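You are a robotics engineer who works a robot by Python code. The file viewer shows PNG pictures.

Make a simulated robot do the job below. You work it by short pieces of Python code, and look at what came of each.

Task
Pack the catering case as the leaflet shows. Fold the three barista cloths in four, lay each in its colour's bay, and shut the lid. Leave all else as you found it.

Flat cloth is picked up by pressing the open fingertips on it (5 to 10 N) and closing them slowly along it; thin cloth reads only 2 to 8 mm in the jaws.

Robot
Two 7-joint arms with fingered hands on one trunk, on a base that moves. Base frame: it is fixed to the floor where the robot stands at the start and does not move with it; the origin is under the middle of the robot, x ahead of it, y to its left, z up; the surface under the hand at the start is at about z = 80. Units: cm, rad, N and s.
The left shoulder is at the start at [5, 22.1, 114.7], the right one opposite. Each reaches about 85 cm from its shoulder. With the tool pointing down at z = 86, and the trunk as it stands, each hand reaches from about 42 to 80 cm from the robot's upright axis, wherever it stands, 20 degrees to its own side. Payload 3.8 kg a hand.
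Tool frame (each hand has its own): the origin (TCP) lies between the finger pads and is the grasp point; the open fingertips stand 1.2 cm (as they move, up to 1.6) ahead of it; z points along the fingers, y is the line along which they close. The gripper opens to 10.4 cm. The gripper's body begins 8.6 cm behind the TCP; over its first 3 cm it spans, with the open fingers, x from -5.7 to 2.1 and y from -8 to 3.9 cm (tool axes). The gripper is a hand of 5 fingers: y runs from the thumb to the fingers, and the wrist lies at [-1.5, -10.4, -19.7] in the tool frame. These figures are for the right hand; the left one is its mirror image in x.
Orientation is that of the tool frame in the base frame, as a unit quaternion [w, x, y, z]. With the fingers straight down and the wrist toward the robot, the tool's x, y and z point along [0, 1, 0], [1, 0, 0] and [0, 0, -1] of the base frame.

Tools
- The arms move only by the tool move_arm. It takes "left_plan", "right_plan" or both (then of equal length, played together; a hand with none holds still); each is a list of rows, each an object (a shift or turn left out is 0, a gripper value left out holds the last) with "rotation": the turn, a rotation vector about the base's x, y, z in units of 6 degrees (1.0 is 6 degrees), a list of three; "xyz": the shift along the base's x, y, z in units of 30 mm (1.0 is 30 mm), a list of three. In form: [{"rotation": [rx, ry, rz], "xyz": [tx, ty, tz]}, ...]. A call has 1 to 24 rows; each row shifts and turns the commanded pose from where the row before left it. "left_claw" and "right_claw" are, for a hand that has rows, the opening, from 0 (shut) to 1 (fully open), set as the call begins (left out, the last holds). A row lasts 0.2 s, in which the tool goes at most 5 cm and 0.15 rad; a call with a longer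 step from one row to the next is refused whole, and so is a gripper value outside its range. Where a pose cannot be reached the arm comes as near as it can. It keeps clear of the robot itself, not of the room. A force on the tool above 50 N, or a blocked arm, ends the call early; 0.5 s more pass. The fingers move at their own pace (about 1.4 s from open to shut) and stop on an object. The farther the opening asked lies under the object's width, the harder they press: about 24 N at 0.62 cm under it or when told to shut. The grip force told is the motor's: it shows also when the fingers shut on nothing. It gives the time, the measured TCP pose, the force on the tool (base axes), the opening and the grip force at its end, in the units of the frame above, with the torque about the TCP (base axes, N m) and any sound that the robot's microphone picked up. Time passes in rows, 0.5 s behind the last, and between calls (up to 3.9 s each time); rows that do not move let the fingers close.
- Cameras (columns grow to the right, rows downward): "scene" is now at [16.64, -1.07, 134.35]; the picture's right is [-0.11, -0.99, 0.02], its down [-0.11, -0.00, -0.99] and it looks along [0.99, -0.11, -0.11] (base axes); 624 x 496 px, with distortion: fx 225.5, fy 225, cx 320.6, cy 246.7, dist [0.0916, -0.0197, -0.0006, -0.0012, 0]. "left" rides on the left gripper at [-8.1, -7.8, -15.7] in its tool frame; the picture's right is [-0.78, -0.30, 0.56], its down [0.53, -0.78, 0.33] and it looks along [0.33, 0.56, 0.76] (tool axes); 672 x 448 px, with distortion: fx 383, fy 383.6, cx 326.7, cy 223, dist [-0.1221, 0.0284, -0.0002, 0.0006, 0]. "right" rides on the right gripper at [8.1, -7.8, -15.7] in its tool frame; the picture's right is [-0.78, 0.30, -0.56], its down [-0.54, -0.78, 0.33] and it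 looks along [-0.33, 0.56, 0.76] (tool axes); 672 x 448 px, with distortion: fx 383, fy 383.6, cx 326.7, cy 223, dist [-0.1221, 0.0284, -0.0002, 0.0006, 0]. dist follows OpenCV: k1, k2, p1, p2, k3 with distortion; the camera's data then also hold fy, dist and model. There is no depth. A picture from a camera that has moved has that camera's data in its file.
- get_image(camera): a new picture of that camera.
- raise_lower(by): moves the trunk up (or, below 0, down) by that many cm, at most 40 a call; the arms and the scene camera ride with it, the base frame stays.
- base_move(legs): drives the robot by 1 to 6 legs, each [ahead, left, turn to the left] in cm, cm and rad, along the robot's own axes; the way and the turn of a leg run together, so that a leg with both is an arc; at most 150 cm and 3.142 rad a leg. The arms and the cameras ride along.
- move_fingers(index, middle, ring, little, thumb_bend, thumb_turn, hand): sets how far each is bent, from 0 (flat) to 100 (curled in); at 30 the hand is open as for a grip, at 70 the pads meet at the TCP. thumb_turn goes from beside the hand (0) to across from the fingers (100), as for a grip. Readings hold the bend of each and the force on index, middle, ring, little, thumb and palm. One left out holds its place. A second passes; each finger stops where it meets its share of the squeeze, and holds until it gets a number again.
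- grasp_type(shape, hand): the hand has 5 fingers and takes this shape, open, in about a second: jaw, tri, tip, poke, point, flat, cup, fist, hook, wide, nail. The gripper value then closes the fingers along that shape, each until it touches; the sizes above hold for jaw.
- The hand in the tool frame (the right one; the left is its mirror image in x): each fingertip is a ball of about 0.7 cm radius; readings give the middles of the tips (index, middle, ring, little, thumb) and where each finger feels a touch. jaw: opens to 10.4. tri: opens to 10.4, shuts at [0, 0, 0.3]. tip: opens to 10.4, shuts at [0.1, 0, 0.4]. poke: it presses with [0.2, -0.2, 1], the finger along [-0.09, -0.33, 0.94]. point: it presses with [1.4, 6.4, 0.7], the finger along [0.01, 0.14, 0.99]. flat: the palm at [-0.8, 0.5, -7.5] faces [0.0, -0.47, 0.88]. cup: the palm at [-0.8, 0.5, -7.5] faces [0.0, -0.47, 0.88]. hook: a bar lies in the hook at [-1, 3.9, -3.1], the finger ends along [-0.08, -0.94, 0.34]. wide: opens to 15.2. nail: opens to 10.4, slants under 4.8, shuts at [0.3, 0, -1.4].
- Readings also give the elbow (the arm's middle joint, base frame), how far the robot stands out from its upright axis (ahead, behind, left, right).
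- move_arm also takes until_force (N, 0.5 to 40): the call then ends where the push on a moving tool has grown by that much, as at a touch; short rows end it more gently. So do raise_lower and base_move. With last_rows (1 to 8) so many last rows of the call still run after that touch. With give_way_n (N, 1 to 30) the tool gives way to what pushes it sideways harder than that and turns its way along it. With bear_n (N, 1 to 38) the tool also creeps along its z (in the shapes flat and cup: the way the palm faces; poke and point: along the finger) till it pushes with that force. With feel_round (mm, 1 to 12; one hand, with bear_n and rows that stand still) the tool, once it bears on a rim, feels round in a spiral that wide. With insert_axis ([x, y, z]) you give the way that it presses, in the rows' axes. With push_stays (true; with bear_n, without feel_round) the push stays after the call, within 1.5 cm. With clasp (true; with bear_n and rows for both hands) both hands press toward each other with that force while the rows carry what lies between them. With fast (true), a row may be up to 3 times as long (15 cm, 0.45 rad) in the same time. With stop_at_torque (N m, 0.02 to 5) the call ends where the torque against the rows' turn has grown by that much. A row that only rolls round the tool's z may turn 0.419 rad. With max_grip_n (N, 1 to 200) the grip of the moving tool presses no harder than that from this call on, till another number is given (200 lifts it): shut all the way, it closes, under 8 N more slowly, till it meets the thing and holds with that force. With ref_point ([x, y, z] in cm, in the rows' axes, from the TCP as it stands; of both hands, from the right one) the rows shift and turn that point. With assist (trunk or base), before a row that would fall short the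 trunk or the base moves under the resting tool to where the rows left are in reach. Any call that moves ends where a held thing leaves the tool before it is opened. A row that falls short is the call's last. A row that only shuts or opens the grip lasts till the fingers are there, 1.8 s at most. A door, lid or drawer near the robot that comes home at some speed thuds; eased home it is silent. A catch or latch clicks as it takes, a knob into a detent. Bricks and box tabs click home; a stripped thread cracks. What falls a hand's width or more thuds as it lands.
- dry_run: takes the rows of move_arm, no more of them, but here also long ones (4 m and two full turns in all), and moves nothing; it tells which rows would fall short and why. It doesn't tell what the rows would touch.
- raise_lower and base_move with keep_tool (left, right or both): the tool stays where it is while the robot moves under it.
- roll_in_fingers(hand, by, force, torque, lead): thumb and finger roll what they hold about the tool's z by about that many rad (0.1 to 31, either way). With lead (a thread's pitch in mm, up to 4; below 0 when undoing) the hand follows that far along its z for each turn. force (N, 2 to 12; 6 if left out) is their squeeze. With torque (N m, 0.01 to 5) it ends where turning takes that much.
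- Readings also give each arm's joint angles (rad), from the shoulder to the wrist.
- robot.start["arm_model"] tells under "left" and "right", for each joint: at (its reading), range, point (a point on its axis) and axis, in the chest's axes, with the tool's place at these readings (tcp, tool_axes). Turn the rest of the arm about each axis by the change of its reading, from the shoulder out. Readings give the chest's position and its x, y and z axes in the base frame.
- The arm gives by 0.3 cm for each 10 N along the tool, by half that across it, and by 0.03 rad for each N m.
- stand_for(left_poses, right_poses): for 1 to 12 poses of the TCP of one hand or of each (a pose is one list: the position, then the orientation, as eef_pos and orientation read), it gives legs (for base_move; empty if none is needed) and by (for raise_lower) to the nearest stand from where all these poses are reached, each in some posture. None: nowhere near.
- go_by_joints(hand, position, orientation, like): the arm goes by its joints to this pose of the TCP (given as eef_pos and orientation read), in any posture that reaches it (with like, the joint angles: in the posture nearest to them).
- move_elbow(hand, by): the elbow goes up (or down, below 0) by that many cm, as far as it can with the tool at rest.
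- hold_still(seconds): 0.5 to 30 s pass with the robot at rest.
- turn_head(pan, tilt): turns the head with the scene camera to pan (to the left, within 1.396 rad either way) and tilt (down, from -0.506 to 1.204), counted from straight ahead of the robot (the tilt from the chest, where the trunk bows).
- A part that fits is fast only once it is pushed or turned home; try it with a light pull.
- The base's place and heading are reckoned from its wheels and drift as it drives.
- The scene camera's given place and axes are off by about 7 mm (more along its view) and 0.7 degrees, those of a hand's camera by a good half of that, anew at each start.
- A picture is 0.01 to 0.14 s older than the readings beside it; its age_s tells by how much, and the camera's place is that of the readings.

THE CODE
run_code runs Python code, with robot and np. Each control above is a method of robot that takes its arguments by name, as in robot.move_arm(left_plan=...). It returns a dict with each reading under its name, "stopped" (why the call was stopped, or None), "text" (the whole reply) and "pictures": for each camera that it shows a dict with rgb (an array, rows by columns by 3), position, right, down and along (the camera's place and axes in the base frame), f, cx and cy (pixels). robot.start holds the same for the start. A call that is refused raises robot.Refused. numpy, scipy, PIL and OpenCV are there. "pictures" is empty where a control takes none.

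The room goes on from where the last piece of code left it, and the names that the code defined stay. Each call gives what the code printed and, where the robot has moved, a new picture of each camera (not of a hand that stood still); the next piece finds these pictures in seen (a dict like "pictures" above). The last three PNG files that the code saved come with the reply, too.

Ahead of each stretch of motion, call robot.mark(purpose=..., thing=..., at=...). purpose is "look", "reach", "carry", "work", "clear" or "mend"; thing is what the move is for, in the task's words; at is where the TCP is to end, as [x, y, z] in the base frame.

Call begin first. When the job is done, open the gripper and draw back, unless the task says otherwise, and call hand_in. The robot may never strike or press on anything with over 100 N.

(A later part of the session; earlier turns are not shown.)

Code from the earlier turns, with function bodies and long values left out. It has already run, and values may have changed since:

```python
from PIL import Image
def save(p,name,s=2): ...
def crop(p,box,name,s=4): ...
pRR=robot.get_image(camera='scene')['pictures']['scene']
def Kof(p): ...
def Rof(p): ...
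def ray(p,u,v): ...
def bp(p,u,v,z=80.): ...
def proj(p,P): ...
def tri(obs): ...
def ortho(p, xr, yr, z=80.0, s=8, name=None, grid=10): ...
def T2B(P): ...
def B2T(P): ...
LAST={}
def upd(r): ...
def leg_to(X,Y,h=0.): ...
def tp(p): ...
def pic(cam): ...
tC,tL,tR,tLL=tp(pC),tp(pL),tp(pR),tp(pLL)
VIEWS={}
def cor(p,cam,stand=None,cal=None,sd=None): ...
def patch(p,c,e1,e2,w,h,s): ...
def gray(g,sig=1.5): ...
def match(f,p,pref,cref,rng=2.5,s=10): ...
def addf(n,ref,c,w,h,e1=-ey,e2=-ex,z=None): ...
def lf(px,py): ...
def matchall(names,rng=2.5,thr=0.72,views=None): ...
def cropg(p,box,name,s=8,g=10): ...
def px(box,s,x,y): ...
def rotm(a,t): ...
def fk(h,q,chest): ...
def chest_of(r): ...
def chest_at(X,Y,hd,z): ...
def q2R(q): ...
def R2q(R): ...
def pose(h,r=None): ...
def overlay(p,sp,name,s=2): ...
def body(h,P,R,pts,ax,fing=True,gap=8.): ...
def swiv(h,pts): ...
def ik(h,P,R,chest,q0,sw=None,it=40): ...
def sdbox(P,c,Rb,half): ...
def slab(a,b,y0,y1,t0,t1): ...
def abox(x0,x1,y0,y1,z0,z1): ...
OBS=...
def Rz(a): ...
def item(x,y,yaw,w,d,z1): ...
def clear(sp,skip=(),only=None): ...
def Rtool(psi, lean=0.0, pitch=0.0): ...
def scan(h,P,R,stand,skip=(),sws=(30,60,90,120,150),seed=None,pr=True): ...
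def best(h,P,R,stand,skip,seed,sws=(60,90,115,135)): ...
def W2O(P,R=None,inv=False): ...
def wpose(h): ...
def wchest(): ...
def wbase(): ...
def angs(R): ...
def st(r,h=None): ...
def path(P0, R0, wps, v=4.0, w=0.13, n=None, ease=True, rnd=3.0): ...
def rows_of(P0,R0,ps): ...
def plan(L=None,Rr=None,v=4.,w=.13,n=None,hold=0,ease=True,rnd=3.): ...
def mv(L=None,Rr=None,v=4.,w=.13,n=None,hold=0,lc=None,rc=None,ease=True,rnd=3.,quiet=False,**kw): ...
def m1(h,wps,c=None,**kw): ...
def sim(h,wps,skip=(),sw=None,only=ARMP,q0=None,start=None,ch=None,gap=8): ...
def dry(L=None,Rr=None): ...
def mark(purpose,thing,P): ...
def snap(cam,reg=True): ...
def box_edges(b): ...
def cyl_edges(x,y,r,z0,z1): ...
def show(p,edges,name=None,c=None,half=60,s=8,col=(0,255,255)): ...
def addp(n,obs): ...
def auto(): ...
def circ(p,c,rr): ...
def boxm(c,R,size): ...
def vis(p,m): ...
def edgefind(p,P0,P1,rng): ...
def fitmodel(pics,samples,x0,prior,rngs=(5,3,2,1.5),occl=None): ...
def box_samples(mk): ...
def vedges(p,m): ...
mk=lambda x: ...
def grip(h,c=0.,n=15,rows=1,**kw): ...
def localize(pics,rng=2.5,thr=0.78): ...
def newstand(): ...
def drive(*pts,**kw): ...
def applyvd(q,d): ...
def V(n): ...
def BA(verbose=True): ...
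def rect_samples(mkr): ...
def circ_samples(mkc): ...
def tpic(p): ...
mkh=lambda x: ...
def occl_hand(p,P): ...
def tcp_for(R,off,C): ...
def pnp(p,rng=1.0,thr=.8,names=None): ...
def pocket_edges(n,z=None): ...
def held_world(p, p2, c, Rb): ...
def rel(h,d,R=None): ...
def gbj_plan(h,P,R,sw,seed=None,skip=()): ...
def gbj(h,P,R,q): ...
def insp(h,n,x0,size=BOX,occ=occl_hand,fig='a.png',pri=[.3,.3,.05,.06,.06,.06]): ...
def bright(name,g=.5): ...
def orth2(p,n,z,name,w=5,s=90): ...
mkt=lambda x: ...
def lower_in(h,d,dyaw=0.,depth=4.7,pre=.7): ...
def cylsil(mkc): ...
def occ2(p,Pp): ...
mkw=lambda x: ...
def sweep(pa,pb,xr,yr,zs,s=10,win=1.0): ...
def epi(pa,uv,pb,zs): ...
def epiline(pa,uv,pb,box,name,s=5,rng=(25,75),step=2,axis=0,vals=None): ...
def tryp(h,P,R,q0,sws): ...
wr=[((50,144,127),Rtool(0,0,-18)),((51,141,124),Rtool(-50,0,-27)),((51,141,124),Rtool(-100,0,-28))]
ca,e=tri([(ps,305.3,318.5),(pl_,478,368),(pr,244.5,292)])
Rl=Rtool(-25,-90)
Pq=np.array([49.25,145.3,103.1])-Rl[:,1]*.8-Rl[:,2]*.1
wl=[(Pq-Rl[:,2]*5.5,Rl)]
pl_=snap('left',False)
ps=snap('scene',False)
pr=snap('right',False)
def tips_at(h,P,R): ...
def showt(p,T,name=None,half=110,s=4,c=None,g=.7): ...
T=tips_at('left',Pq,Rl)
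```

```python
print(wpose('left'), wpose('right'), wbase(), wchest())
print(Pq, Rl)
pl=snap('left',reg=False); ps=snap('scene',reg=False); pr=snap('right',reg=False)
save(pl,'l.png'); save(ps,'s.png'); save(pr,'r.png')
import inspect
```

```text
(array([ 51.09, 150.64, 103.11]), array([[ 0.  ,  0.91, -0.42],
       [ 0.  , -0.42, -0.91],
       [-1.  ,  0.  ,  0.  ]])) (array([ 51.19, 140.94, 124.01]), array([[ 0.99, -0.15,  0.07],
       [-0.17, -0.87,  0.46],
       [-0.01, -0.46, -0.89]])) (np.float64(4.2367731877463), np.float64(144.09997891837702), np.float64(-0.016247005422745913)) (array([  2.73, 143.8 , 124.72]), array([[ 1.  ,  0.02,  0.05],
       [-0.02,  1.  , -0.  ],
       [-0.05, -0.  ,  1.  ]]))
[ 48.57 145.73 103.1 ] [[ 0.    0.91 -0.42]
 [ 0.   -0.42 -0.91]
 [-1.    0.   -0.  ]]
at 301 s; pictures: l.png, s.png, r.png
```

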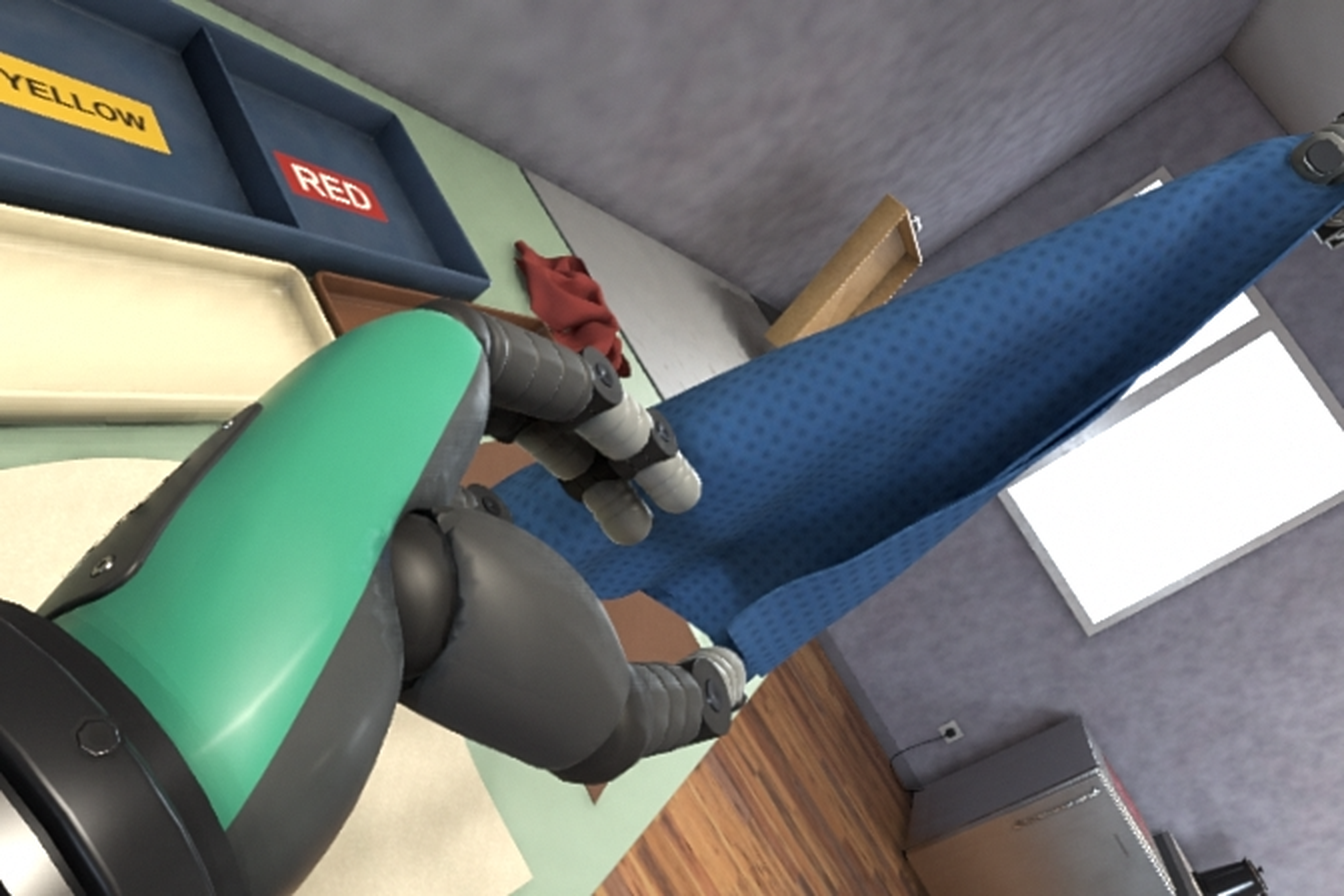

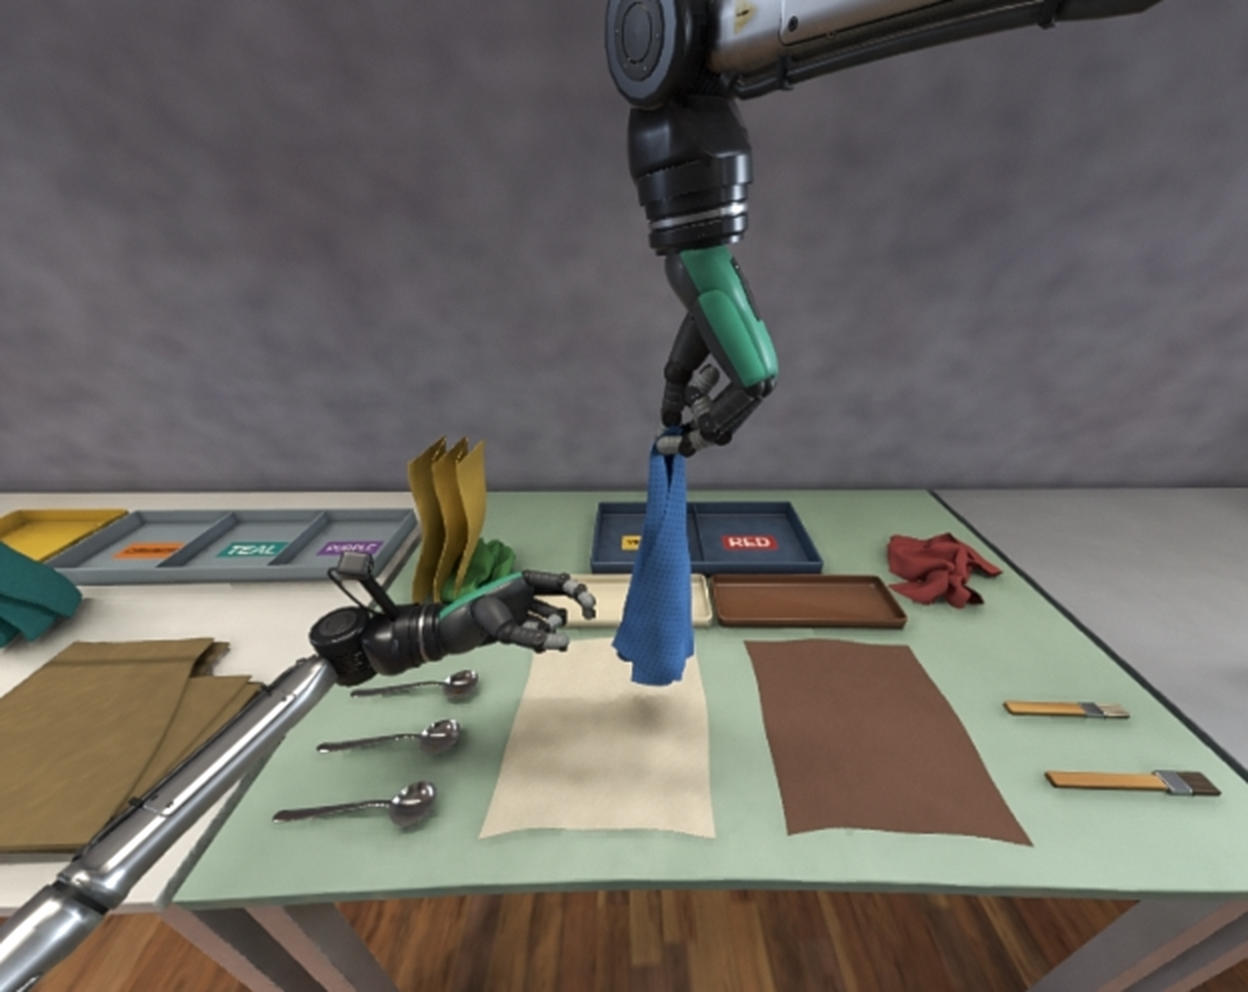

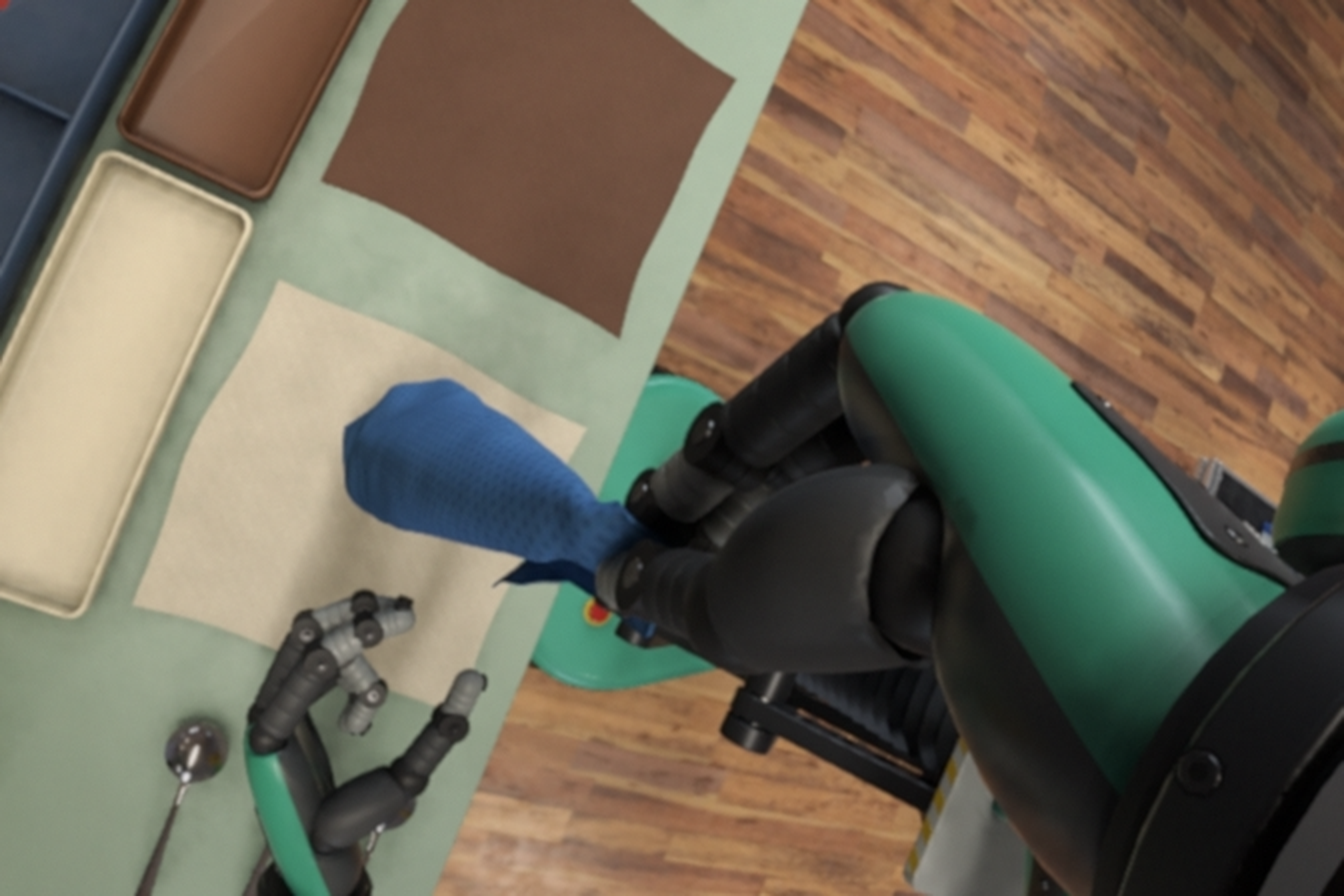

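```python
Pt=Pq+0.4*Rl[:,2]
T=tips_at('left',Pt,Rl)
print(np.round(T,1))
showt(pr,T,'r.png',half=70,s=7); showt(ps,T,'s.png',half=45,s=10); showt(pl,T,'l.png',half=90,s=5)
```

```text
[[ 50.6 143.9 104. ]
 [ 50.5 143.9 102.3]
 [ 45.9 146.2 103.2]]
at 301 s; pictures: r.png, s.png, l.png
```

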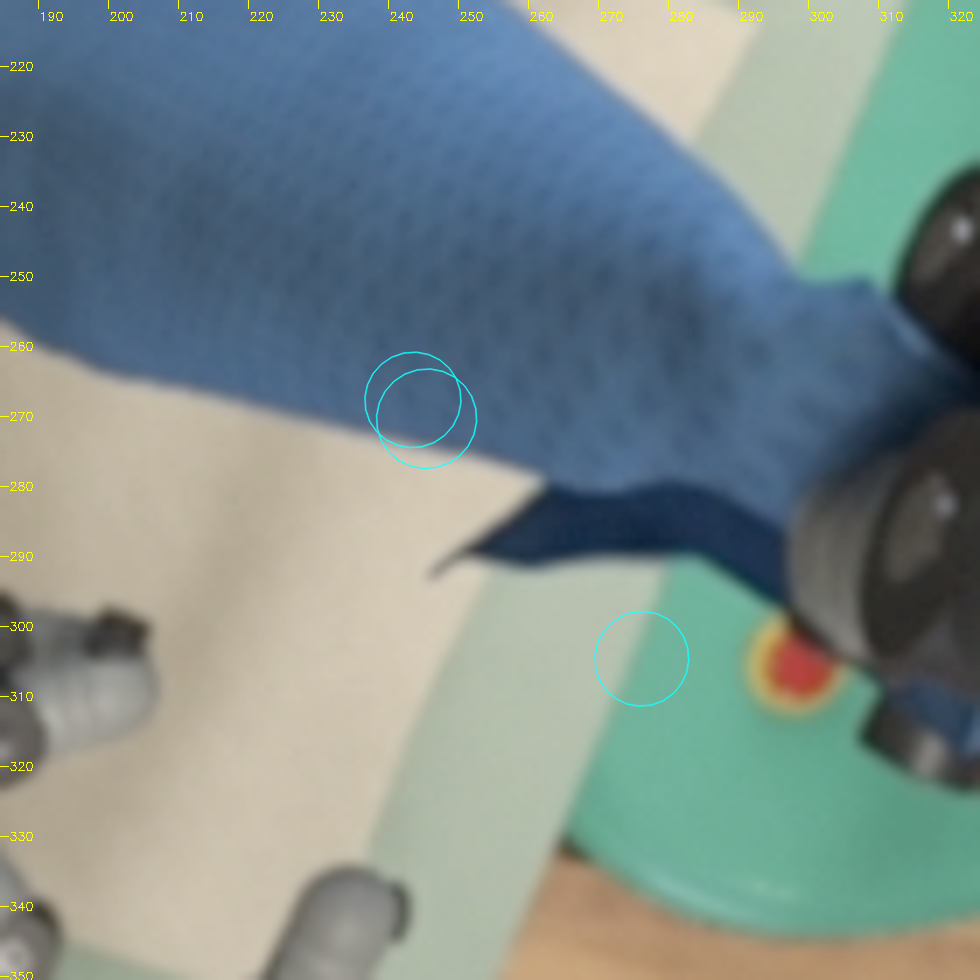

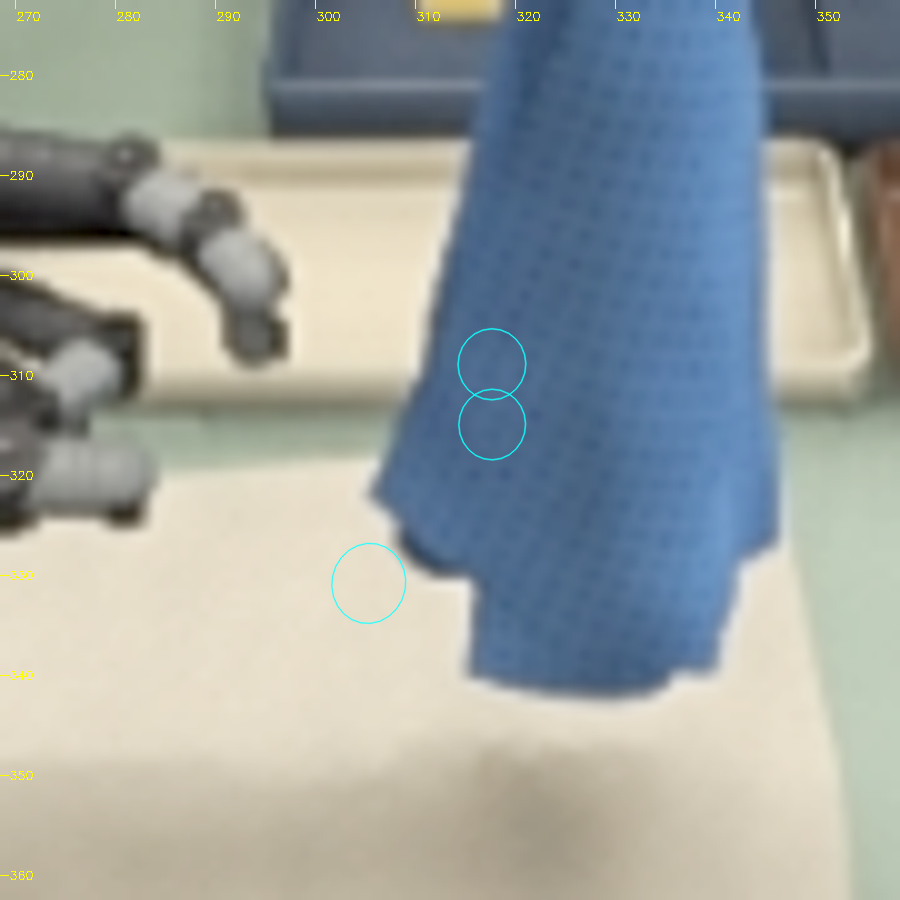

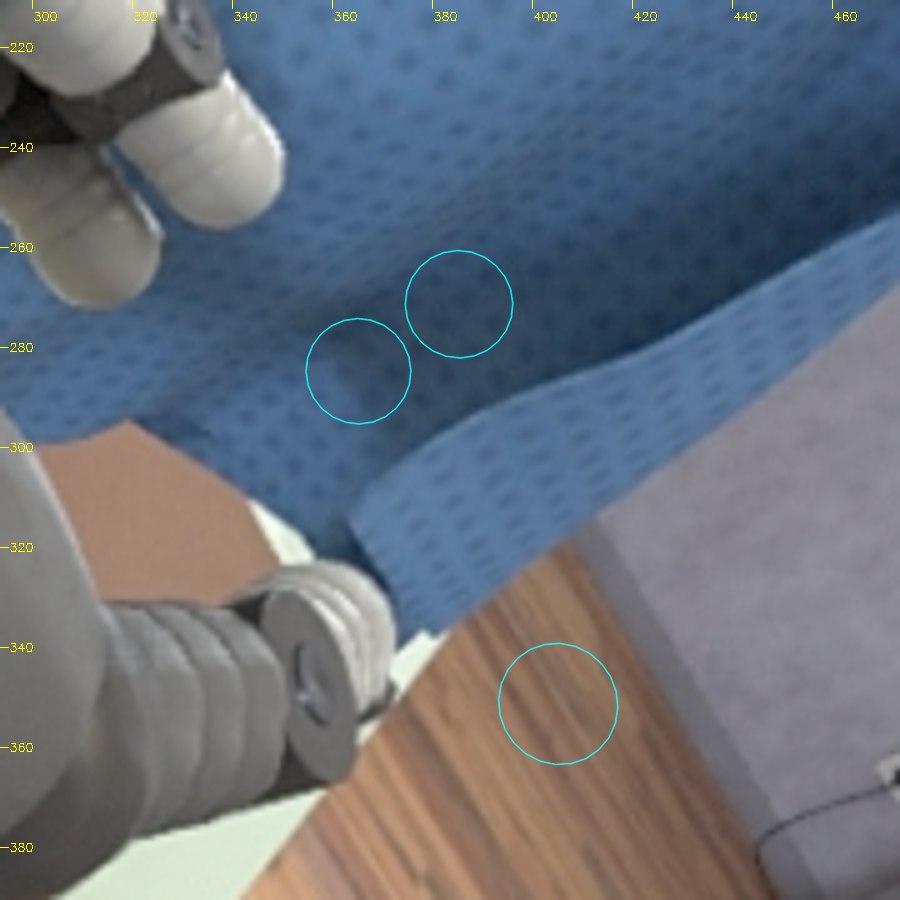

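```python
mark('reach','second corner of the blue cloth',Pt)
r=m1('left',[(Pt,Rl)],v=2.5)
r=grip('left',n=20,rows=3)
pl=snap('left',reg=False); ps=snap('scene',reg=False); pr=snap('right',reg=False)
T=tips_at('left',*wpose('left'))
showt(pr,T,'r.png',half=70,s=7); showt(ps,T,'s.png',half=45,s=10); showt(pl,T,'l.png',half=90,s=5)
```

```text
t 302.9 stopped: None | base [  4.24 144.1   -0.02] chest [  2.7 143.8 124.7]
  left [ 48.26 145.24 103.04] [-24.7  89.9   0.1] F [ 0.3  0.1 -0.5] gap 3.49 grip 0.1 ff [0.1, 0.1, 0.1, 0.1, 0.0, 0.0] 
     q [ 0.35  0.61 -0.5   1.67  2.19 -0.88  0.09] sw 46 clr (16.0, 'wrist', 'table')
  > left joints allow a turn about the tool's z of: [1.571, -2.618]
  > stops so far: 1
t 305.3 stopped: None | base [  4.24 144.1   -0.02] chest [  2.7 143.8 124.7]
  left [ 48.28 145.27 103.05] [-24.7  89.9   0.1] F [ 0.7 -0.  -0.2] gap 0.0 grip 20.3 ff [0.0, 0.1, 0.0, 0.0, 0.0, 0.0] 
     q [ 0.35  0.61 -0.5   1.67  2.19 -0.88  0.09] sw 46 clr (16.1, 'wrist', 'table')
  > left joints allow a turn about the tool's z of: [1.571, -2.618]
  > stops so far: 1
  tips [[-0.92, 0.15, 0.39], [0.76, 0.37, 0.48], [2.5, -0.65, -5.8], [3.62, -0.87, -6.48], [0.1, -0.66, 0.46]]
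at 307 s; pictures: scene, left, r.png, s.png, l.png
```

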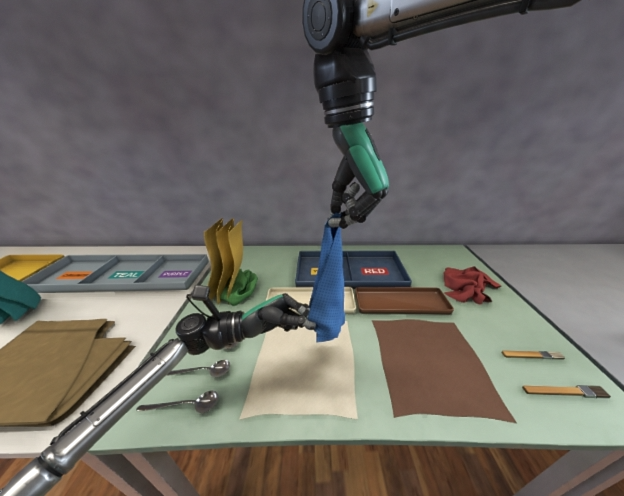

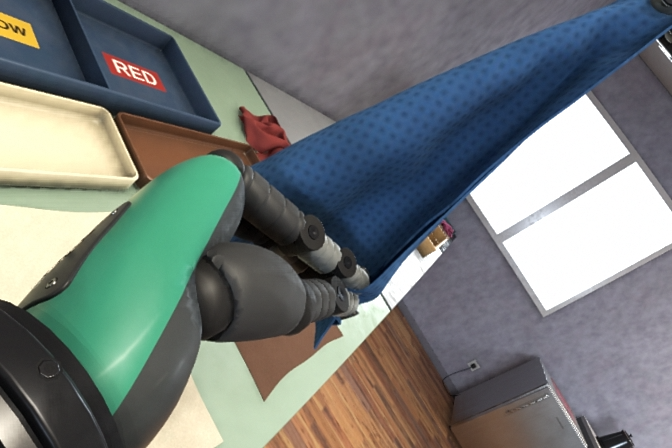

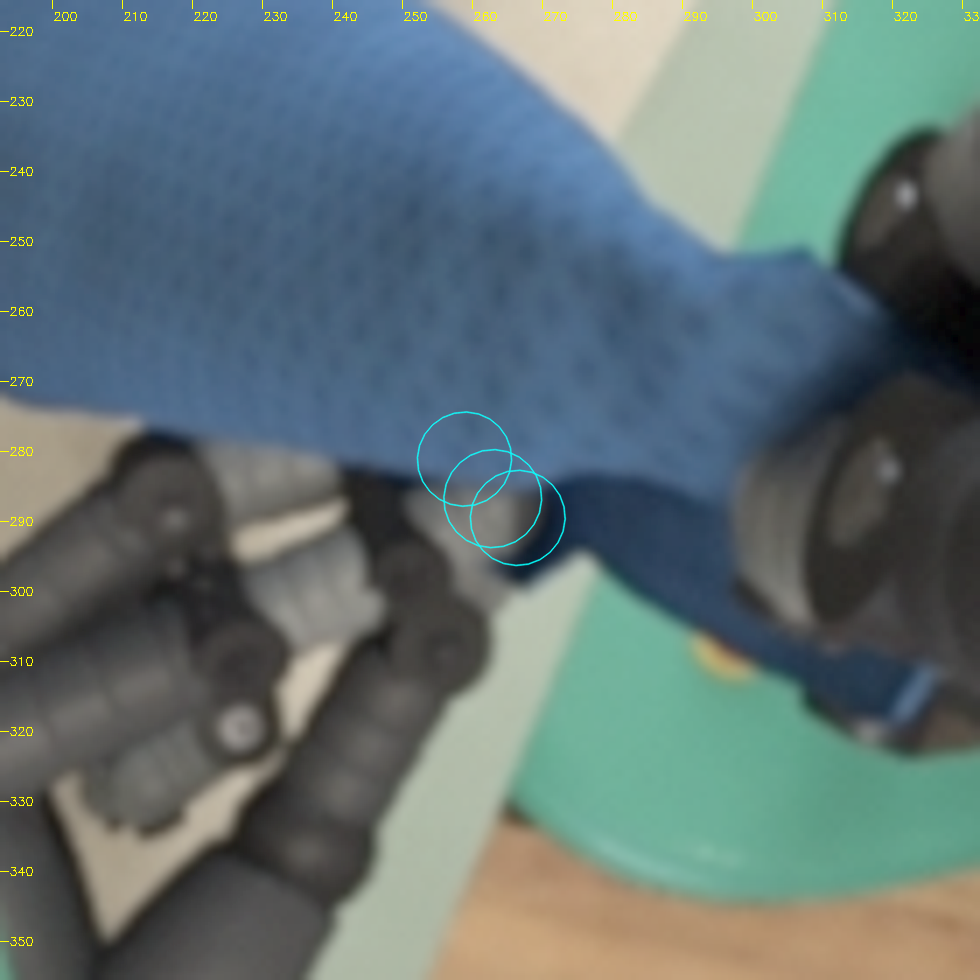

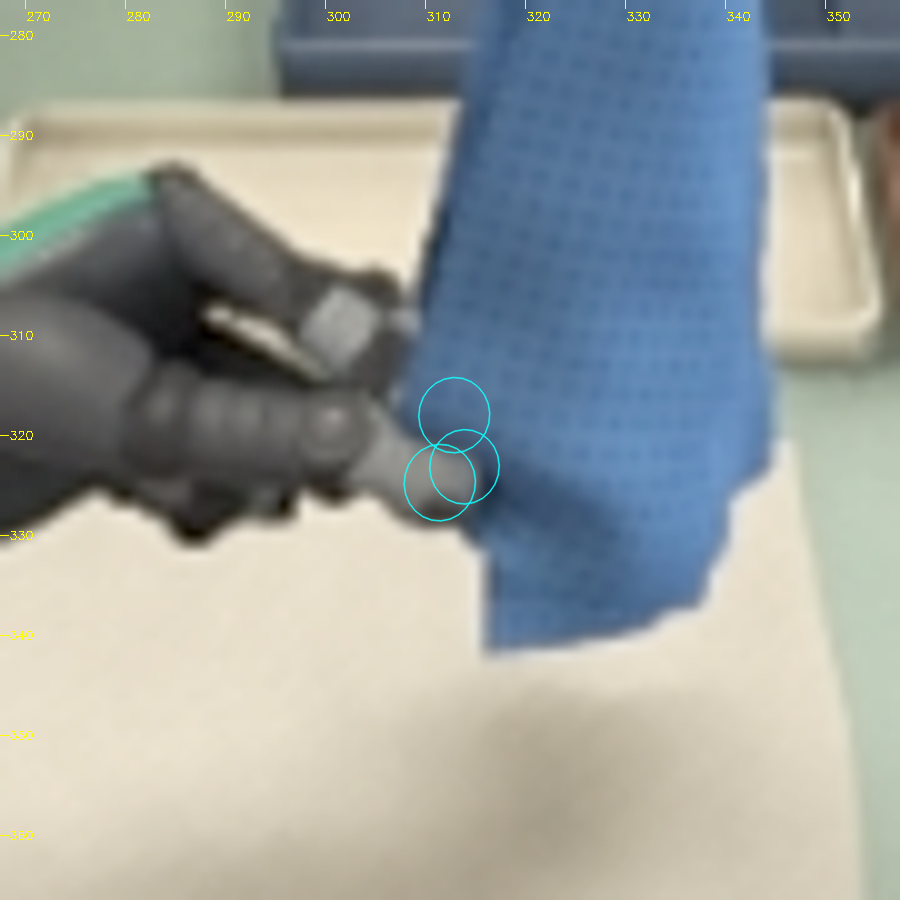

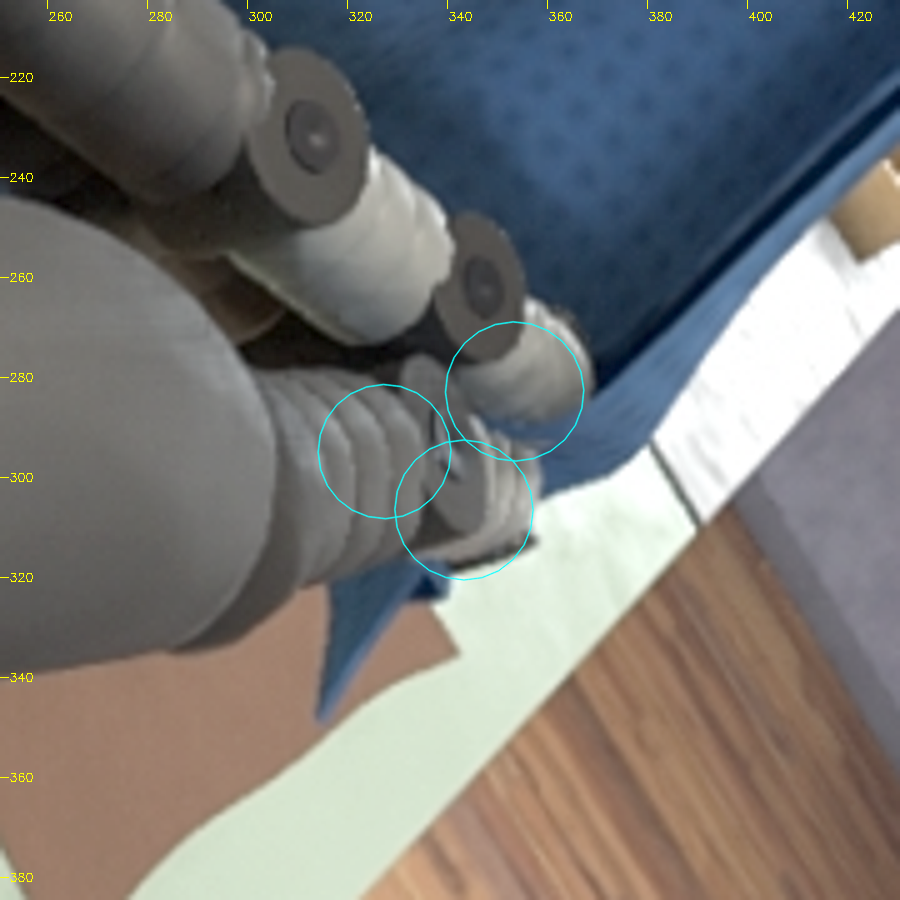

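```python
print({k:(v[1],v[2]) for k,v in VIEWS.items()})
ortho(tR,(30,120),(-170,-40),80,8,'a.png')
ortho(ps,(30,120),(40,200),80,7,'b.png')
save(pRR,'c.png')
```

```text
{'s0': ('scene', 0), 'tL': ('scene', 0), 'tR': ('scene', 0), 'tC': ('scene', 0), 'tLL': ('scene', 0), 'tRR': ('scene', 0), 'l0': ('left', 0), 'r0': ('right', 0), 's1': ('scene', 1), 'l1': ('left', 1), 'r1': ('right', 1), 's2': ('scene', 1), 's3': ('scene', 1), 'R1': ('right', 1), 'L2': ('left', 1), 'S3': ('scene', 1), 'R4': ('right', 1), 'S5': ('scene', 1), 'L6': ('left', 1), 'S8': ('scene', 2), 'R9': ('right', 2), 'L10': ('left', 2), 'R12': ('right', 2), 'L13': ('left', 2), 'L15': ('left', 2), 'L16': ('left', 2), 'L17': ('left', 2), 'R18': ('right', 2), 'R19': ('right', 2), 'S20': ('scene', 3), 'R21': ('right', 3), 'L22': ('left', 3), 'L23': ('left', 3), 'S25': ('scene', 4), 'L26': ('left', 4), 'L27': ('left', 4), 'S28': ('scene', 4), 'S29': ('scene', 5), 'L30': ('left', 5), 'L31': ('left', 5), 'S32': ('scene', 5), 'L33': ('left', 5), 'S34': ('scene', 5), 'L35': ('left', 5), 'L36': ('left', 5), 'S37': ('scene', 5), 'L38': ('left', 5), 'S39': ('scene', 6), 'L40': ('left', 6), 'L41': ('left', 6), 'S42': ('scene', 6), 'S43': ('scene', 7), 'L44': ('left', 7), 'L45': ('left', 7), 'S46': ('scene', 8), 'L47': ('left', 8), 'L48': ('left', 8), 'S49': ('scene', 8), 'S50': ('scene', 8), 'S51': ('scene', 9), 'L52': ('left', 9), 'R53': ('right', 9), 'L54': ('left', 9), 'L55': ('left', 9)}
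at 307 s; pictures: a.png, b.png, c.png
```

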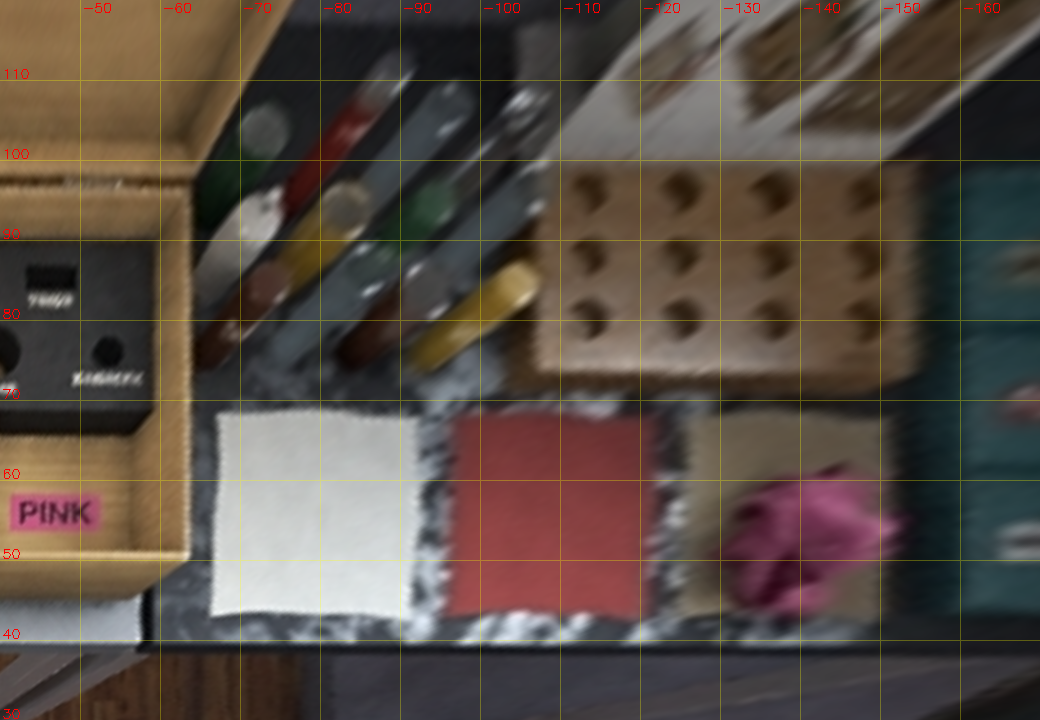

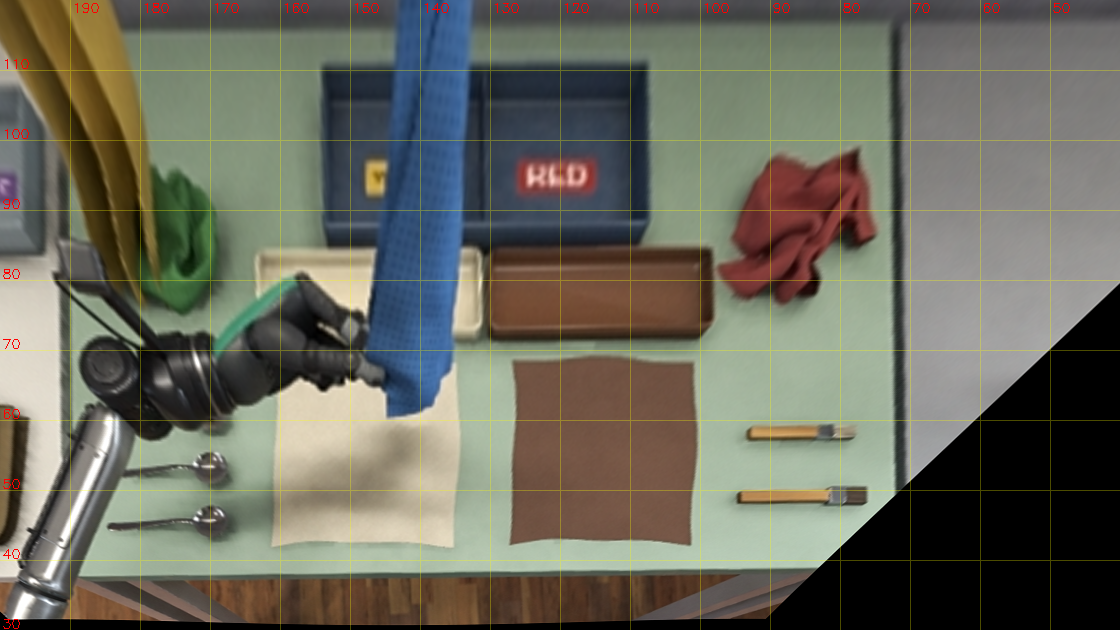

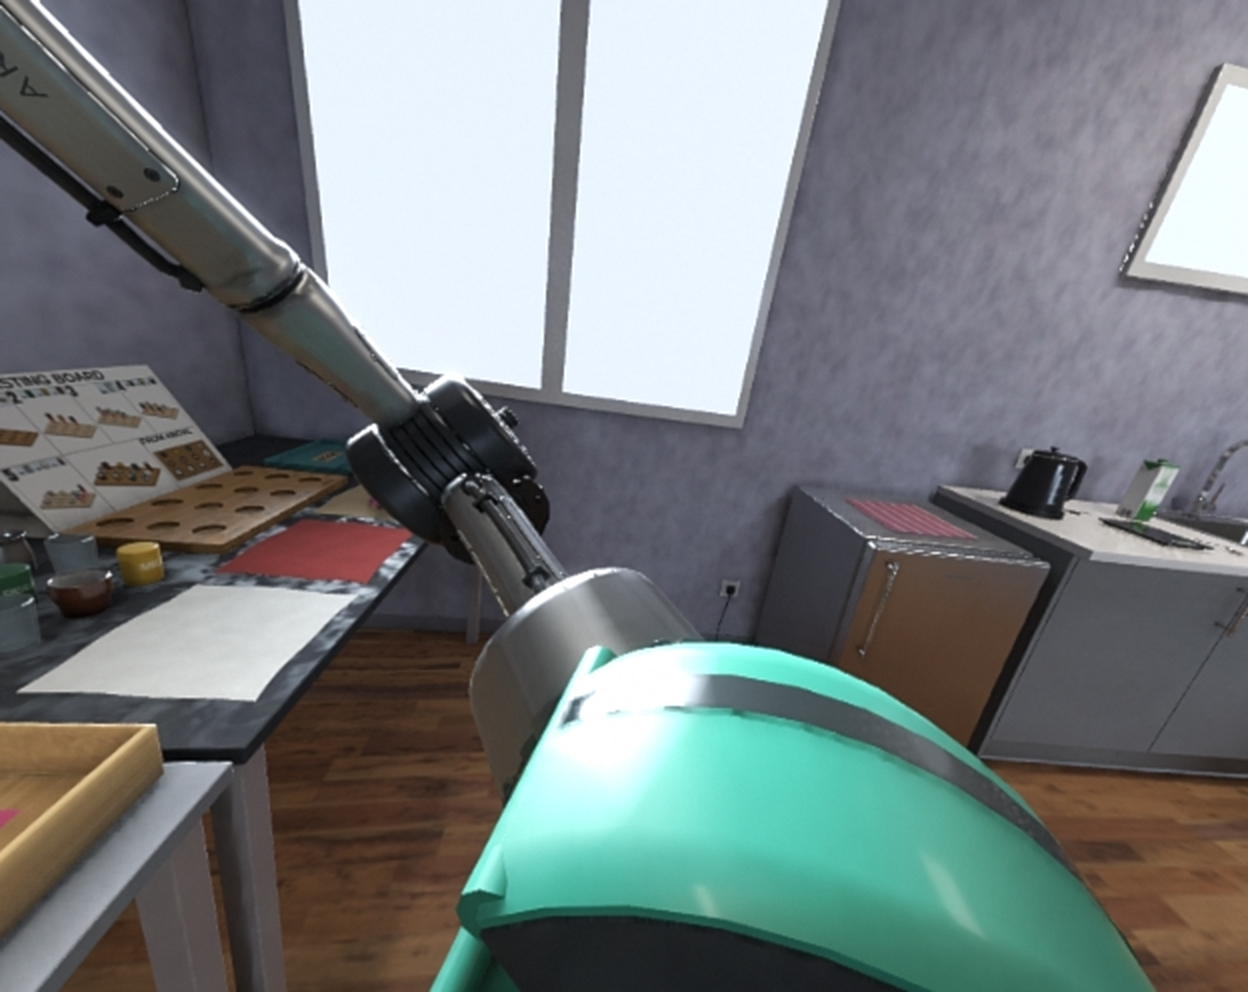

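```python
print(OBS)
from scipy.spatial.transform import Rotation as Rot, Slerp
def slerp(Ra,Rb,t): return Slerp([0,1],Rot.from_matrix([Ra,Rb]))(t).as_matrix()
def spread_wps(Pl1,Rl1,Pr1,Rr1,k=6,viaL=None,viaR=None):
    (Pl0,Rl0),(Pr0,Rr0)=wpose('left'),wpose('right')
    d0,d1=Pl0-Pr0,np.array(Pl1)-Pr1;m0,m1_=(Pl0+Pr0)/2,(np.array(Pl1)+Pr1)/2
    n0,n1=np.linalg.norm(d0),np.linalg.norm(d1);om=np.arccos(d0@d1/n0/n1)
    L=[];Rr=[]
    for t in np.linspace(0,1,k+1)[1:]:
        u=(np.sin((1-t)*om)*d0/n0+np.sin(t*om)*d1/n1)/np.sin(om);dd=u*((1-t)*n0+t*n1-1.0*np.sin(np.pi*t));m=(1-t)*m0+t*m1_
        L.append((m+dd/2,slerp(Rl0,Rl1,t)));Rr.append((m-dd/2,slerp(Rr0,Rr1,t)))
    return L,Rr
Lw,Rw=spread_wps([52,155,116.],Rtool(0,-20),np.array([52,133.2,116.]),Rtool(0,20))
sim('left',Lw);sim('right',Rw)
dry(L=Lw,Rr=Rw)
```

```text
{'table': (array([ 77.45, 100.  ,  77.95]), array([[1., 0., 0.],
       [0., 1., 0.],
       [0., 0., 1.]]), array([ 38.55, 300.  ,   1.95])), 'leaflet': (array([57.51, 29.1 , 93.05]), array([[ 0.5 ,  0.  ,  0.87],
       [ 0.  ,  1.  ,  0.  ],
       [ 0.87,  0.  , -0.5 ]]), array([14.9, 21. ,  0.3])), 'lbase': (array([59.2, 29.1, 80.2]), array([[1., 0., 0.],
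       [0., 1., 0.],
       [0., 0., 1.]]), array([ 9.4, 21. ,  0.3])), 'lidback': (array([ 94.21, -27.2 , 104.84]), array([[ 0.21,  0.  ,  0.98],
       [ 0.  ,  1.  ,  0.  ],
       [ 0.98,  0.  , -0.21]]), array([20.04, 29.5 ,  0.5 ])), 'lidL': (array([ 92.45,   1.8 , 105.22]), array([[ 0.21,  0.  ,  0.98],
       [ 0.  ,  1.  ,  0.  ],
       [ 0.98,  0.  , -0.21]]), array([20.04,  0.5 ,  2.3 ])), 'lidR': (array([ 92.45, -56.2 , 105.22]), array([[ 0.21,  0.  ,  0.98],
       [ 0.  ,  1.  ,  0.  ],
       [ 0.98,  0.  , -0.21]]), array([20.04,  0.5 ,  2.3 ])), 'lidT': (array([ 96.56, -27.2 , 124.35]), array([[ 0.2 ,  0.  ,  0.98],
       [ 0.  ,  1.  ,  0.  ],
       [ 0.98,  0.  , -0.2 ]]), array([ 0.51, 29.5 ,  2.3 ])), 'lidB': (array([ 88.36, -27.2 ,  86.15]), array([[ 0.2 ,  0.  ,  0.98],
       [ 0.  ,  1.  ,  0.  ],
       [ 0.98,  0.  , -0.2 ]]), array([ 0.51, 29.5 ,  2.3 ])), 'cF': (array([ 45.8 , -27.2 ,  83.05]), array([[1., 0., 0.],
       [0., 1., 0.],
       [0., 0., 1.]]), array([ 0.5 , 29.5 ,  3.05])), 'cB': (array([ 85.35, -27.2 ,  83.05]), array([[1., 0., 0.],
       [0., 1., 0.],
       [0., 0., 1.]]), array([ 0.65, 29.5 ,  3.05])), 'cL': (array([65.65,  1.8 , 83.05]), array([[1., 0., 0.],
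       [0., 1., 0.],
       [0., 0., 1.]]), array([20.35,  0.5 ,  3.05])), 'cR': (array([ 65.65, -56.2 ,  83.05]), array([[1., 0., 0.],
       [0., 1., 0.],
       [0., 0., 1.]]), array([20.35,  0.5 ,  3.05])), 'ins': (array([ 74.9 , -27.  ,  81.75]), array([[1., 0., 0.],
       [0., 1., 0.],
       [0., 0., 1.]]), array([10.1 , 29.  ,  1.75])), 'wall': (array([123., 100., 125.]), array([[1., 0., 0.],
       [0., 1., 0.],
       [0., 0., 1.]]), array([  7., 300., 125.]))}
sim left worst (18.1, 'wrist', 'table', array([ 48.5, 146.1, 103.5])) err 0.0 q [ 1.21  0.93 -0.8   2.11  1.14 -1.47  1.13] sw 66
sim right worst (38.1, 'hand', 'table', array([ 52. , 133.2, 116. ])) err 0.03 q [ 2.44  0.91 -2.19  2.08 -1.6   0.83 -1.84] sw 113
every row is in reach
left fingertips at the last pose, as now bent (base frame): [[7.4, 160.1, 116.0], [7.0, 161.8, 115.2], [5.3, 165.5, 121.3], [4.7, 166.7, 121.4], [6.5, 160.9, 115.6]]
right fingertips at the last pose, as now bent (base frame): [[13.6, 141.2, 115.9], [13.1, 139.4, 115.5], [14.2, 135.6, 121.5], [14.3, 134.4, 121.4], [12.7, 140.5, 115.9]]
at 312 s; pictures: scene
```

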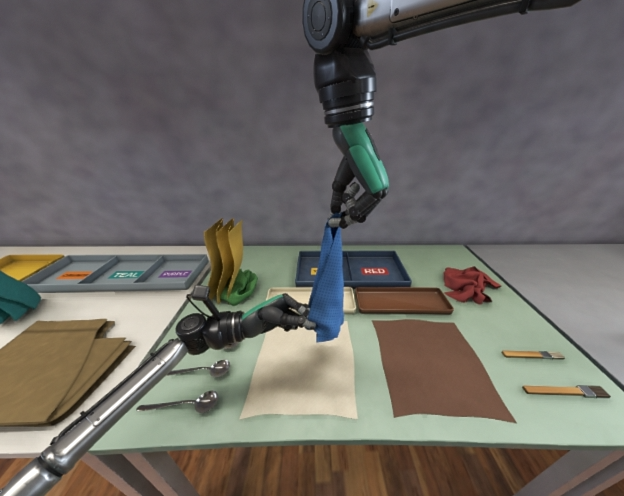

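```python
def hh_clear(Lw,Rw,gap=0):
    pl,ps_=plan(Lw,Rw,2.,.08,ease=False);ch=wchest();q={h:np.array(LAST[h+'_joint angles']) for h in('left','right')};worst=(99,)
    for i in range(len(ps_['left'])):
        B={}
        for h in q:
            q[h],_,_=ik(h,*ps_[h][i],ch,q[h],None);B[h]=body(h,*fk(h,q[h],ch),gap=gap)
        for a in B['left']:
            for b in B['right']:
                d=np.linalg.norm(a[0]-b[0])-a[1]-b[1]
                if d<worst[0]: worst=(round(d,1),a[2],b[2],i)
    ds=[np.linalg.norm(a[0]-b[0]) for a,b in zip(ps_['left'],ps_['right'])]
    print('hand-hand',worst,'dist',round(min(ds),1),round(max(ds),1))
Lw,Rw=spread_wps([57,155,114.],Rtool(0,-20),np.array([57,133.2,114.]),Rtool(0,20))
sim('left',Lw);sim('right',Rw);hh_clear(Lw,Rw)
mark('work','blue cloth: spread it between both hands',Lw[-1][0])
r=mv(L=Lw,Rr=Rw,v=2.5,w=.11,hold=2)
ps=snap('scene',reg=False);pl=snap('left',reg=False);pr=snap('right',reg=False)
cropg(ps,(220,190,420,390),'s.png',5,20)
```

```text
sim left worst (18.0, 'wrist', 'table', array([ 48.8, 146.1, 103.4])) err 0.0 q [ 1.22  0.85 -0.87  1.93  1.09 -1.39  1.04] sw 65
sim right worst (36.1, 'hand', 'table', array([ 57. , 133.2, 114. ])) err 0.02 q [ 2.33  0.81 -2.19  1.9  -1.58  0.75 -1.92] sw 115
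hand-hand (np.float64(12.2), 'cam', 'cam', 21) dist 20.6 21.8
t 317.2 stopped: None | base [  4.24 144.1   -0.02] chest [  2.7 143.8 124.7]
  left [ 57.01 155.14 113.97] [-0.4 20.2 -0.1] F [ 0.2 -1.2  0.3] gap 0.0 grip 20.4 ff [0.0, 0.0, 0.0, 0.0, 0.0, 0.1] 
     q [ 1.21  0.86 -0.86  1.93  1.1  -1.38  1.03] sw 65 clr (32.8, 'elbow', 'table')
  right [ 56.92 133.19 114.17] [ -0.3 -20.2  -0.3] F [ 0.6  1.9 -0.4] gap 0.0 grip 19.9 ff [0.0, 0.0, 0.0, 0.0, 0.0, 0.0] 
     q [ 2.33  0.8  -2.19  1.9  -1.57  0.75 -1.91] sw 115 clr (36.2, 'hand', 'table')
  > left joints allow a turn about the tool's z of: [2.618, -2.618]
  > right joints allow a turn about the tool's z of: [2.618, -0.524]
  > stops so far: 1
at 318 s; pictures: scene, right, left, s.png
```

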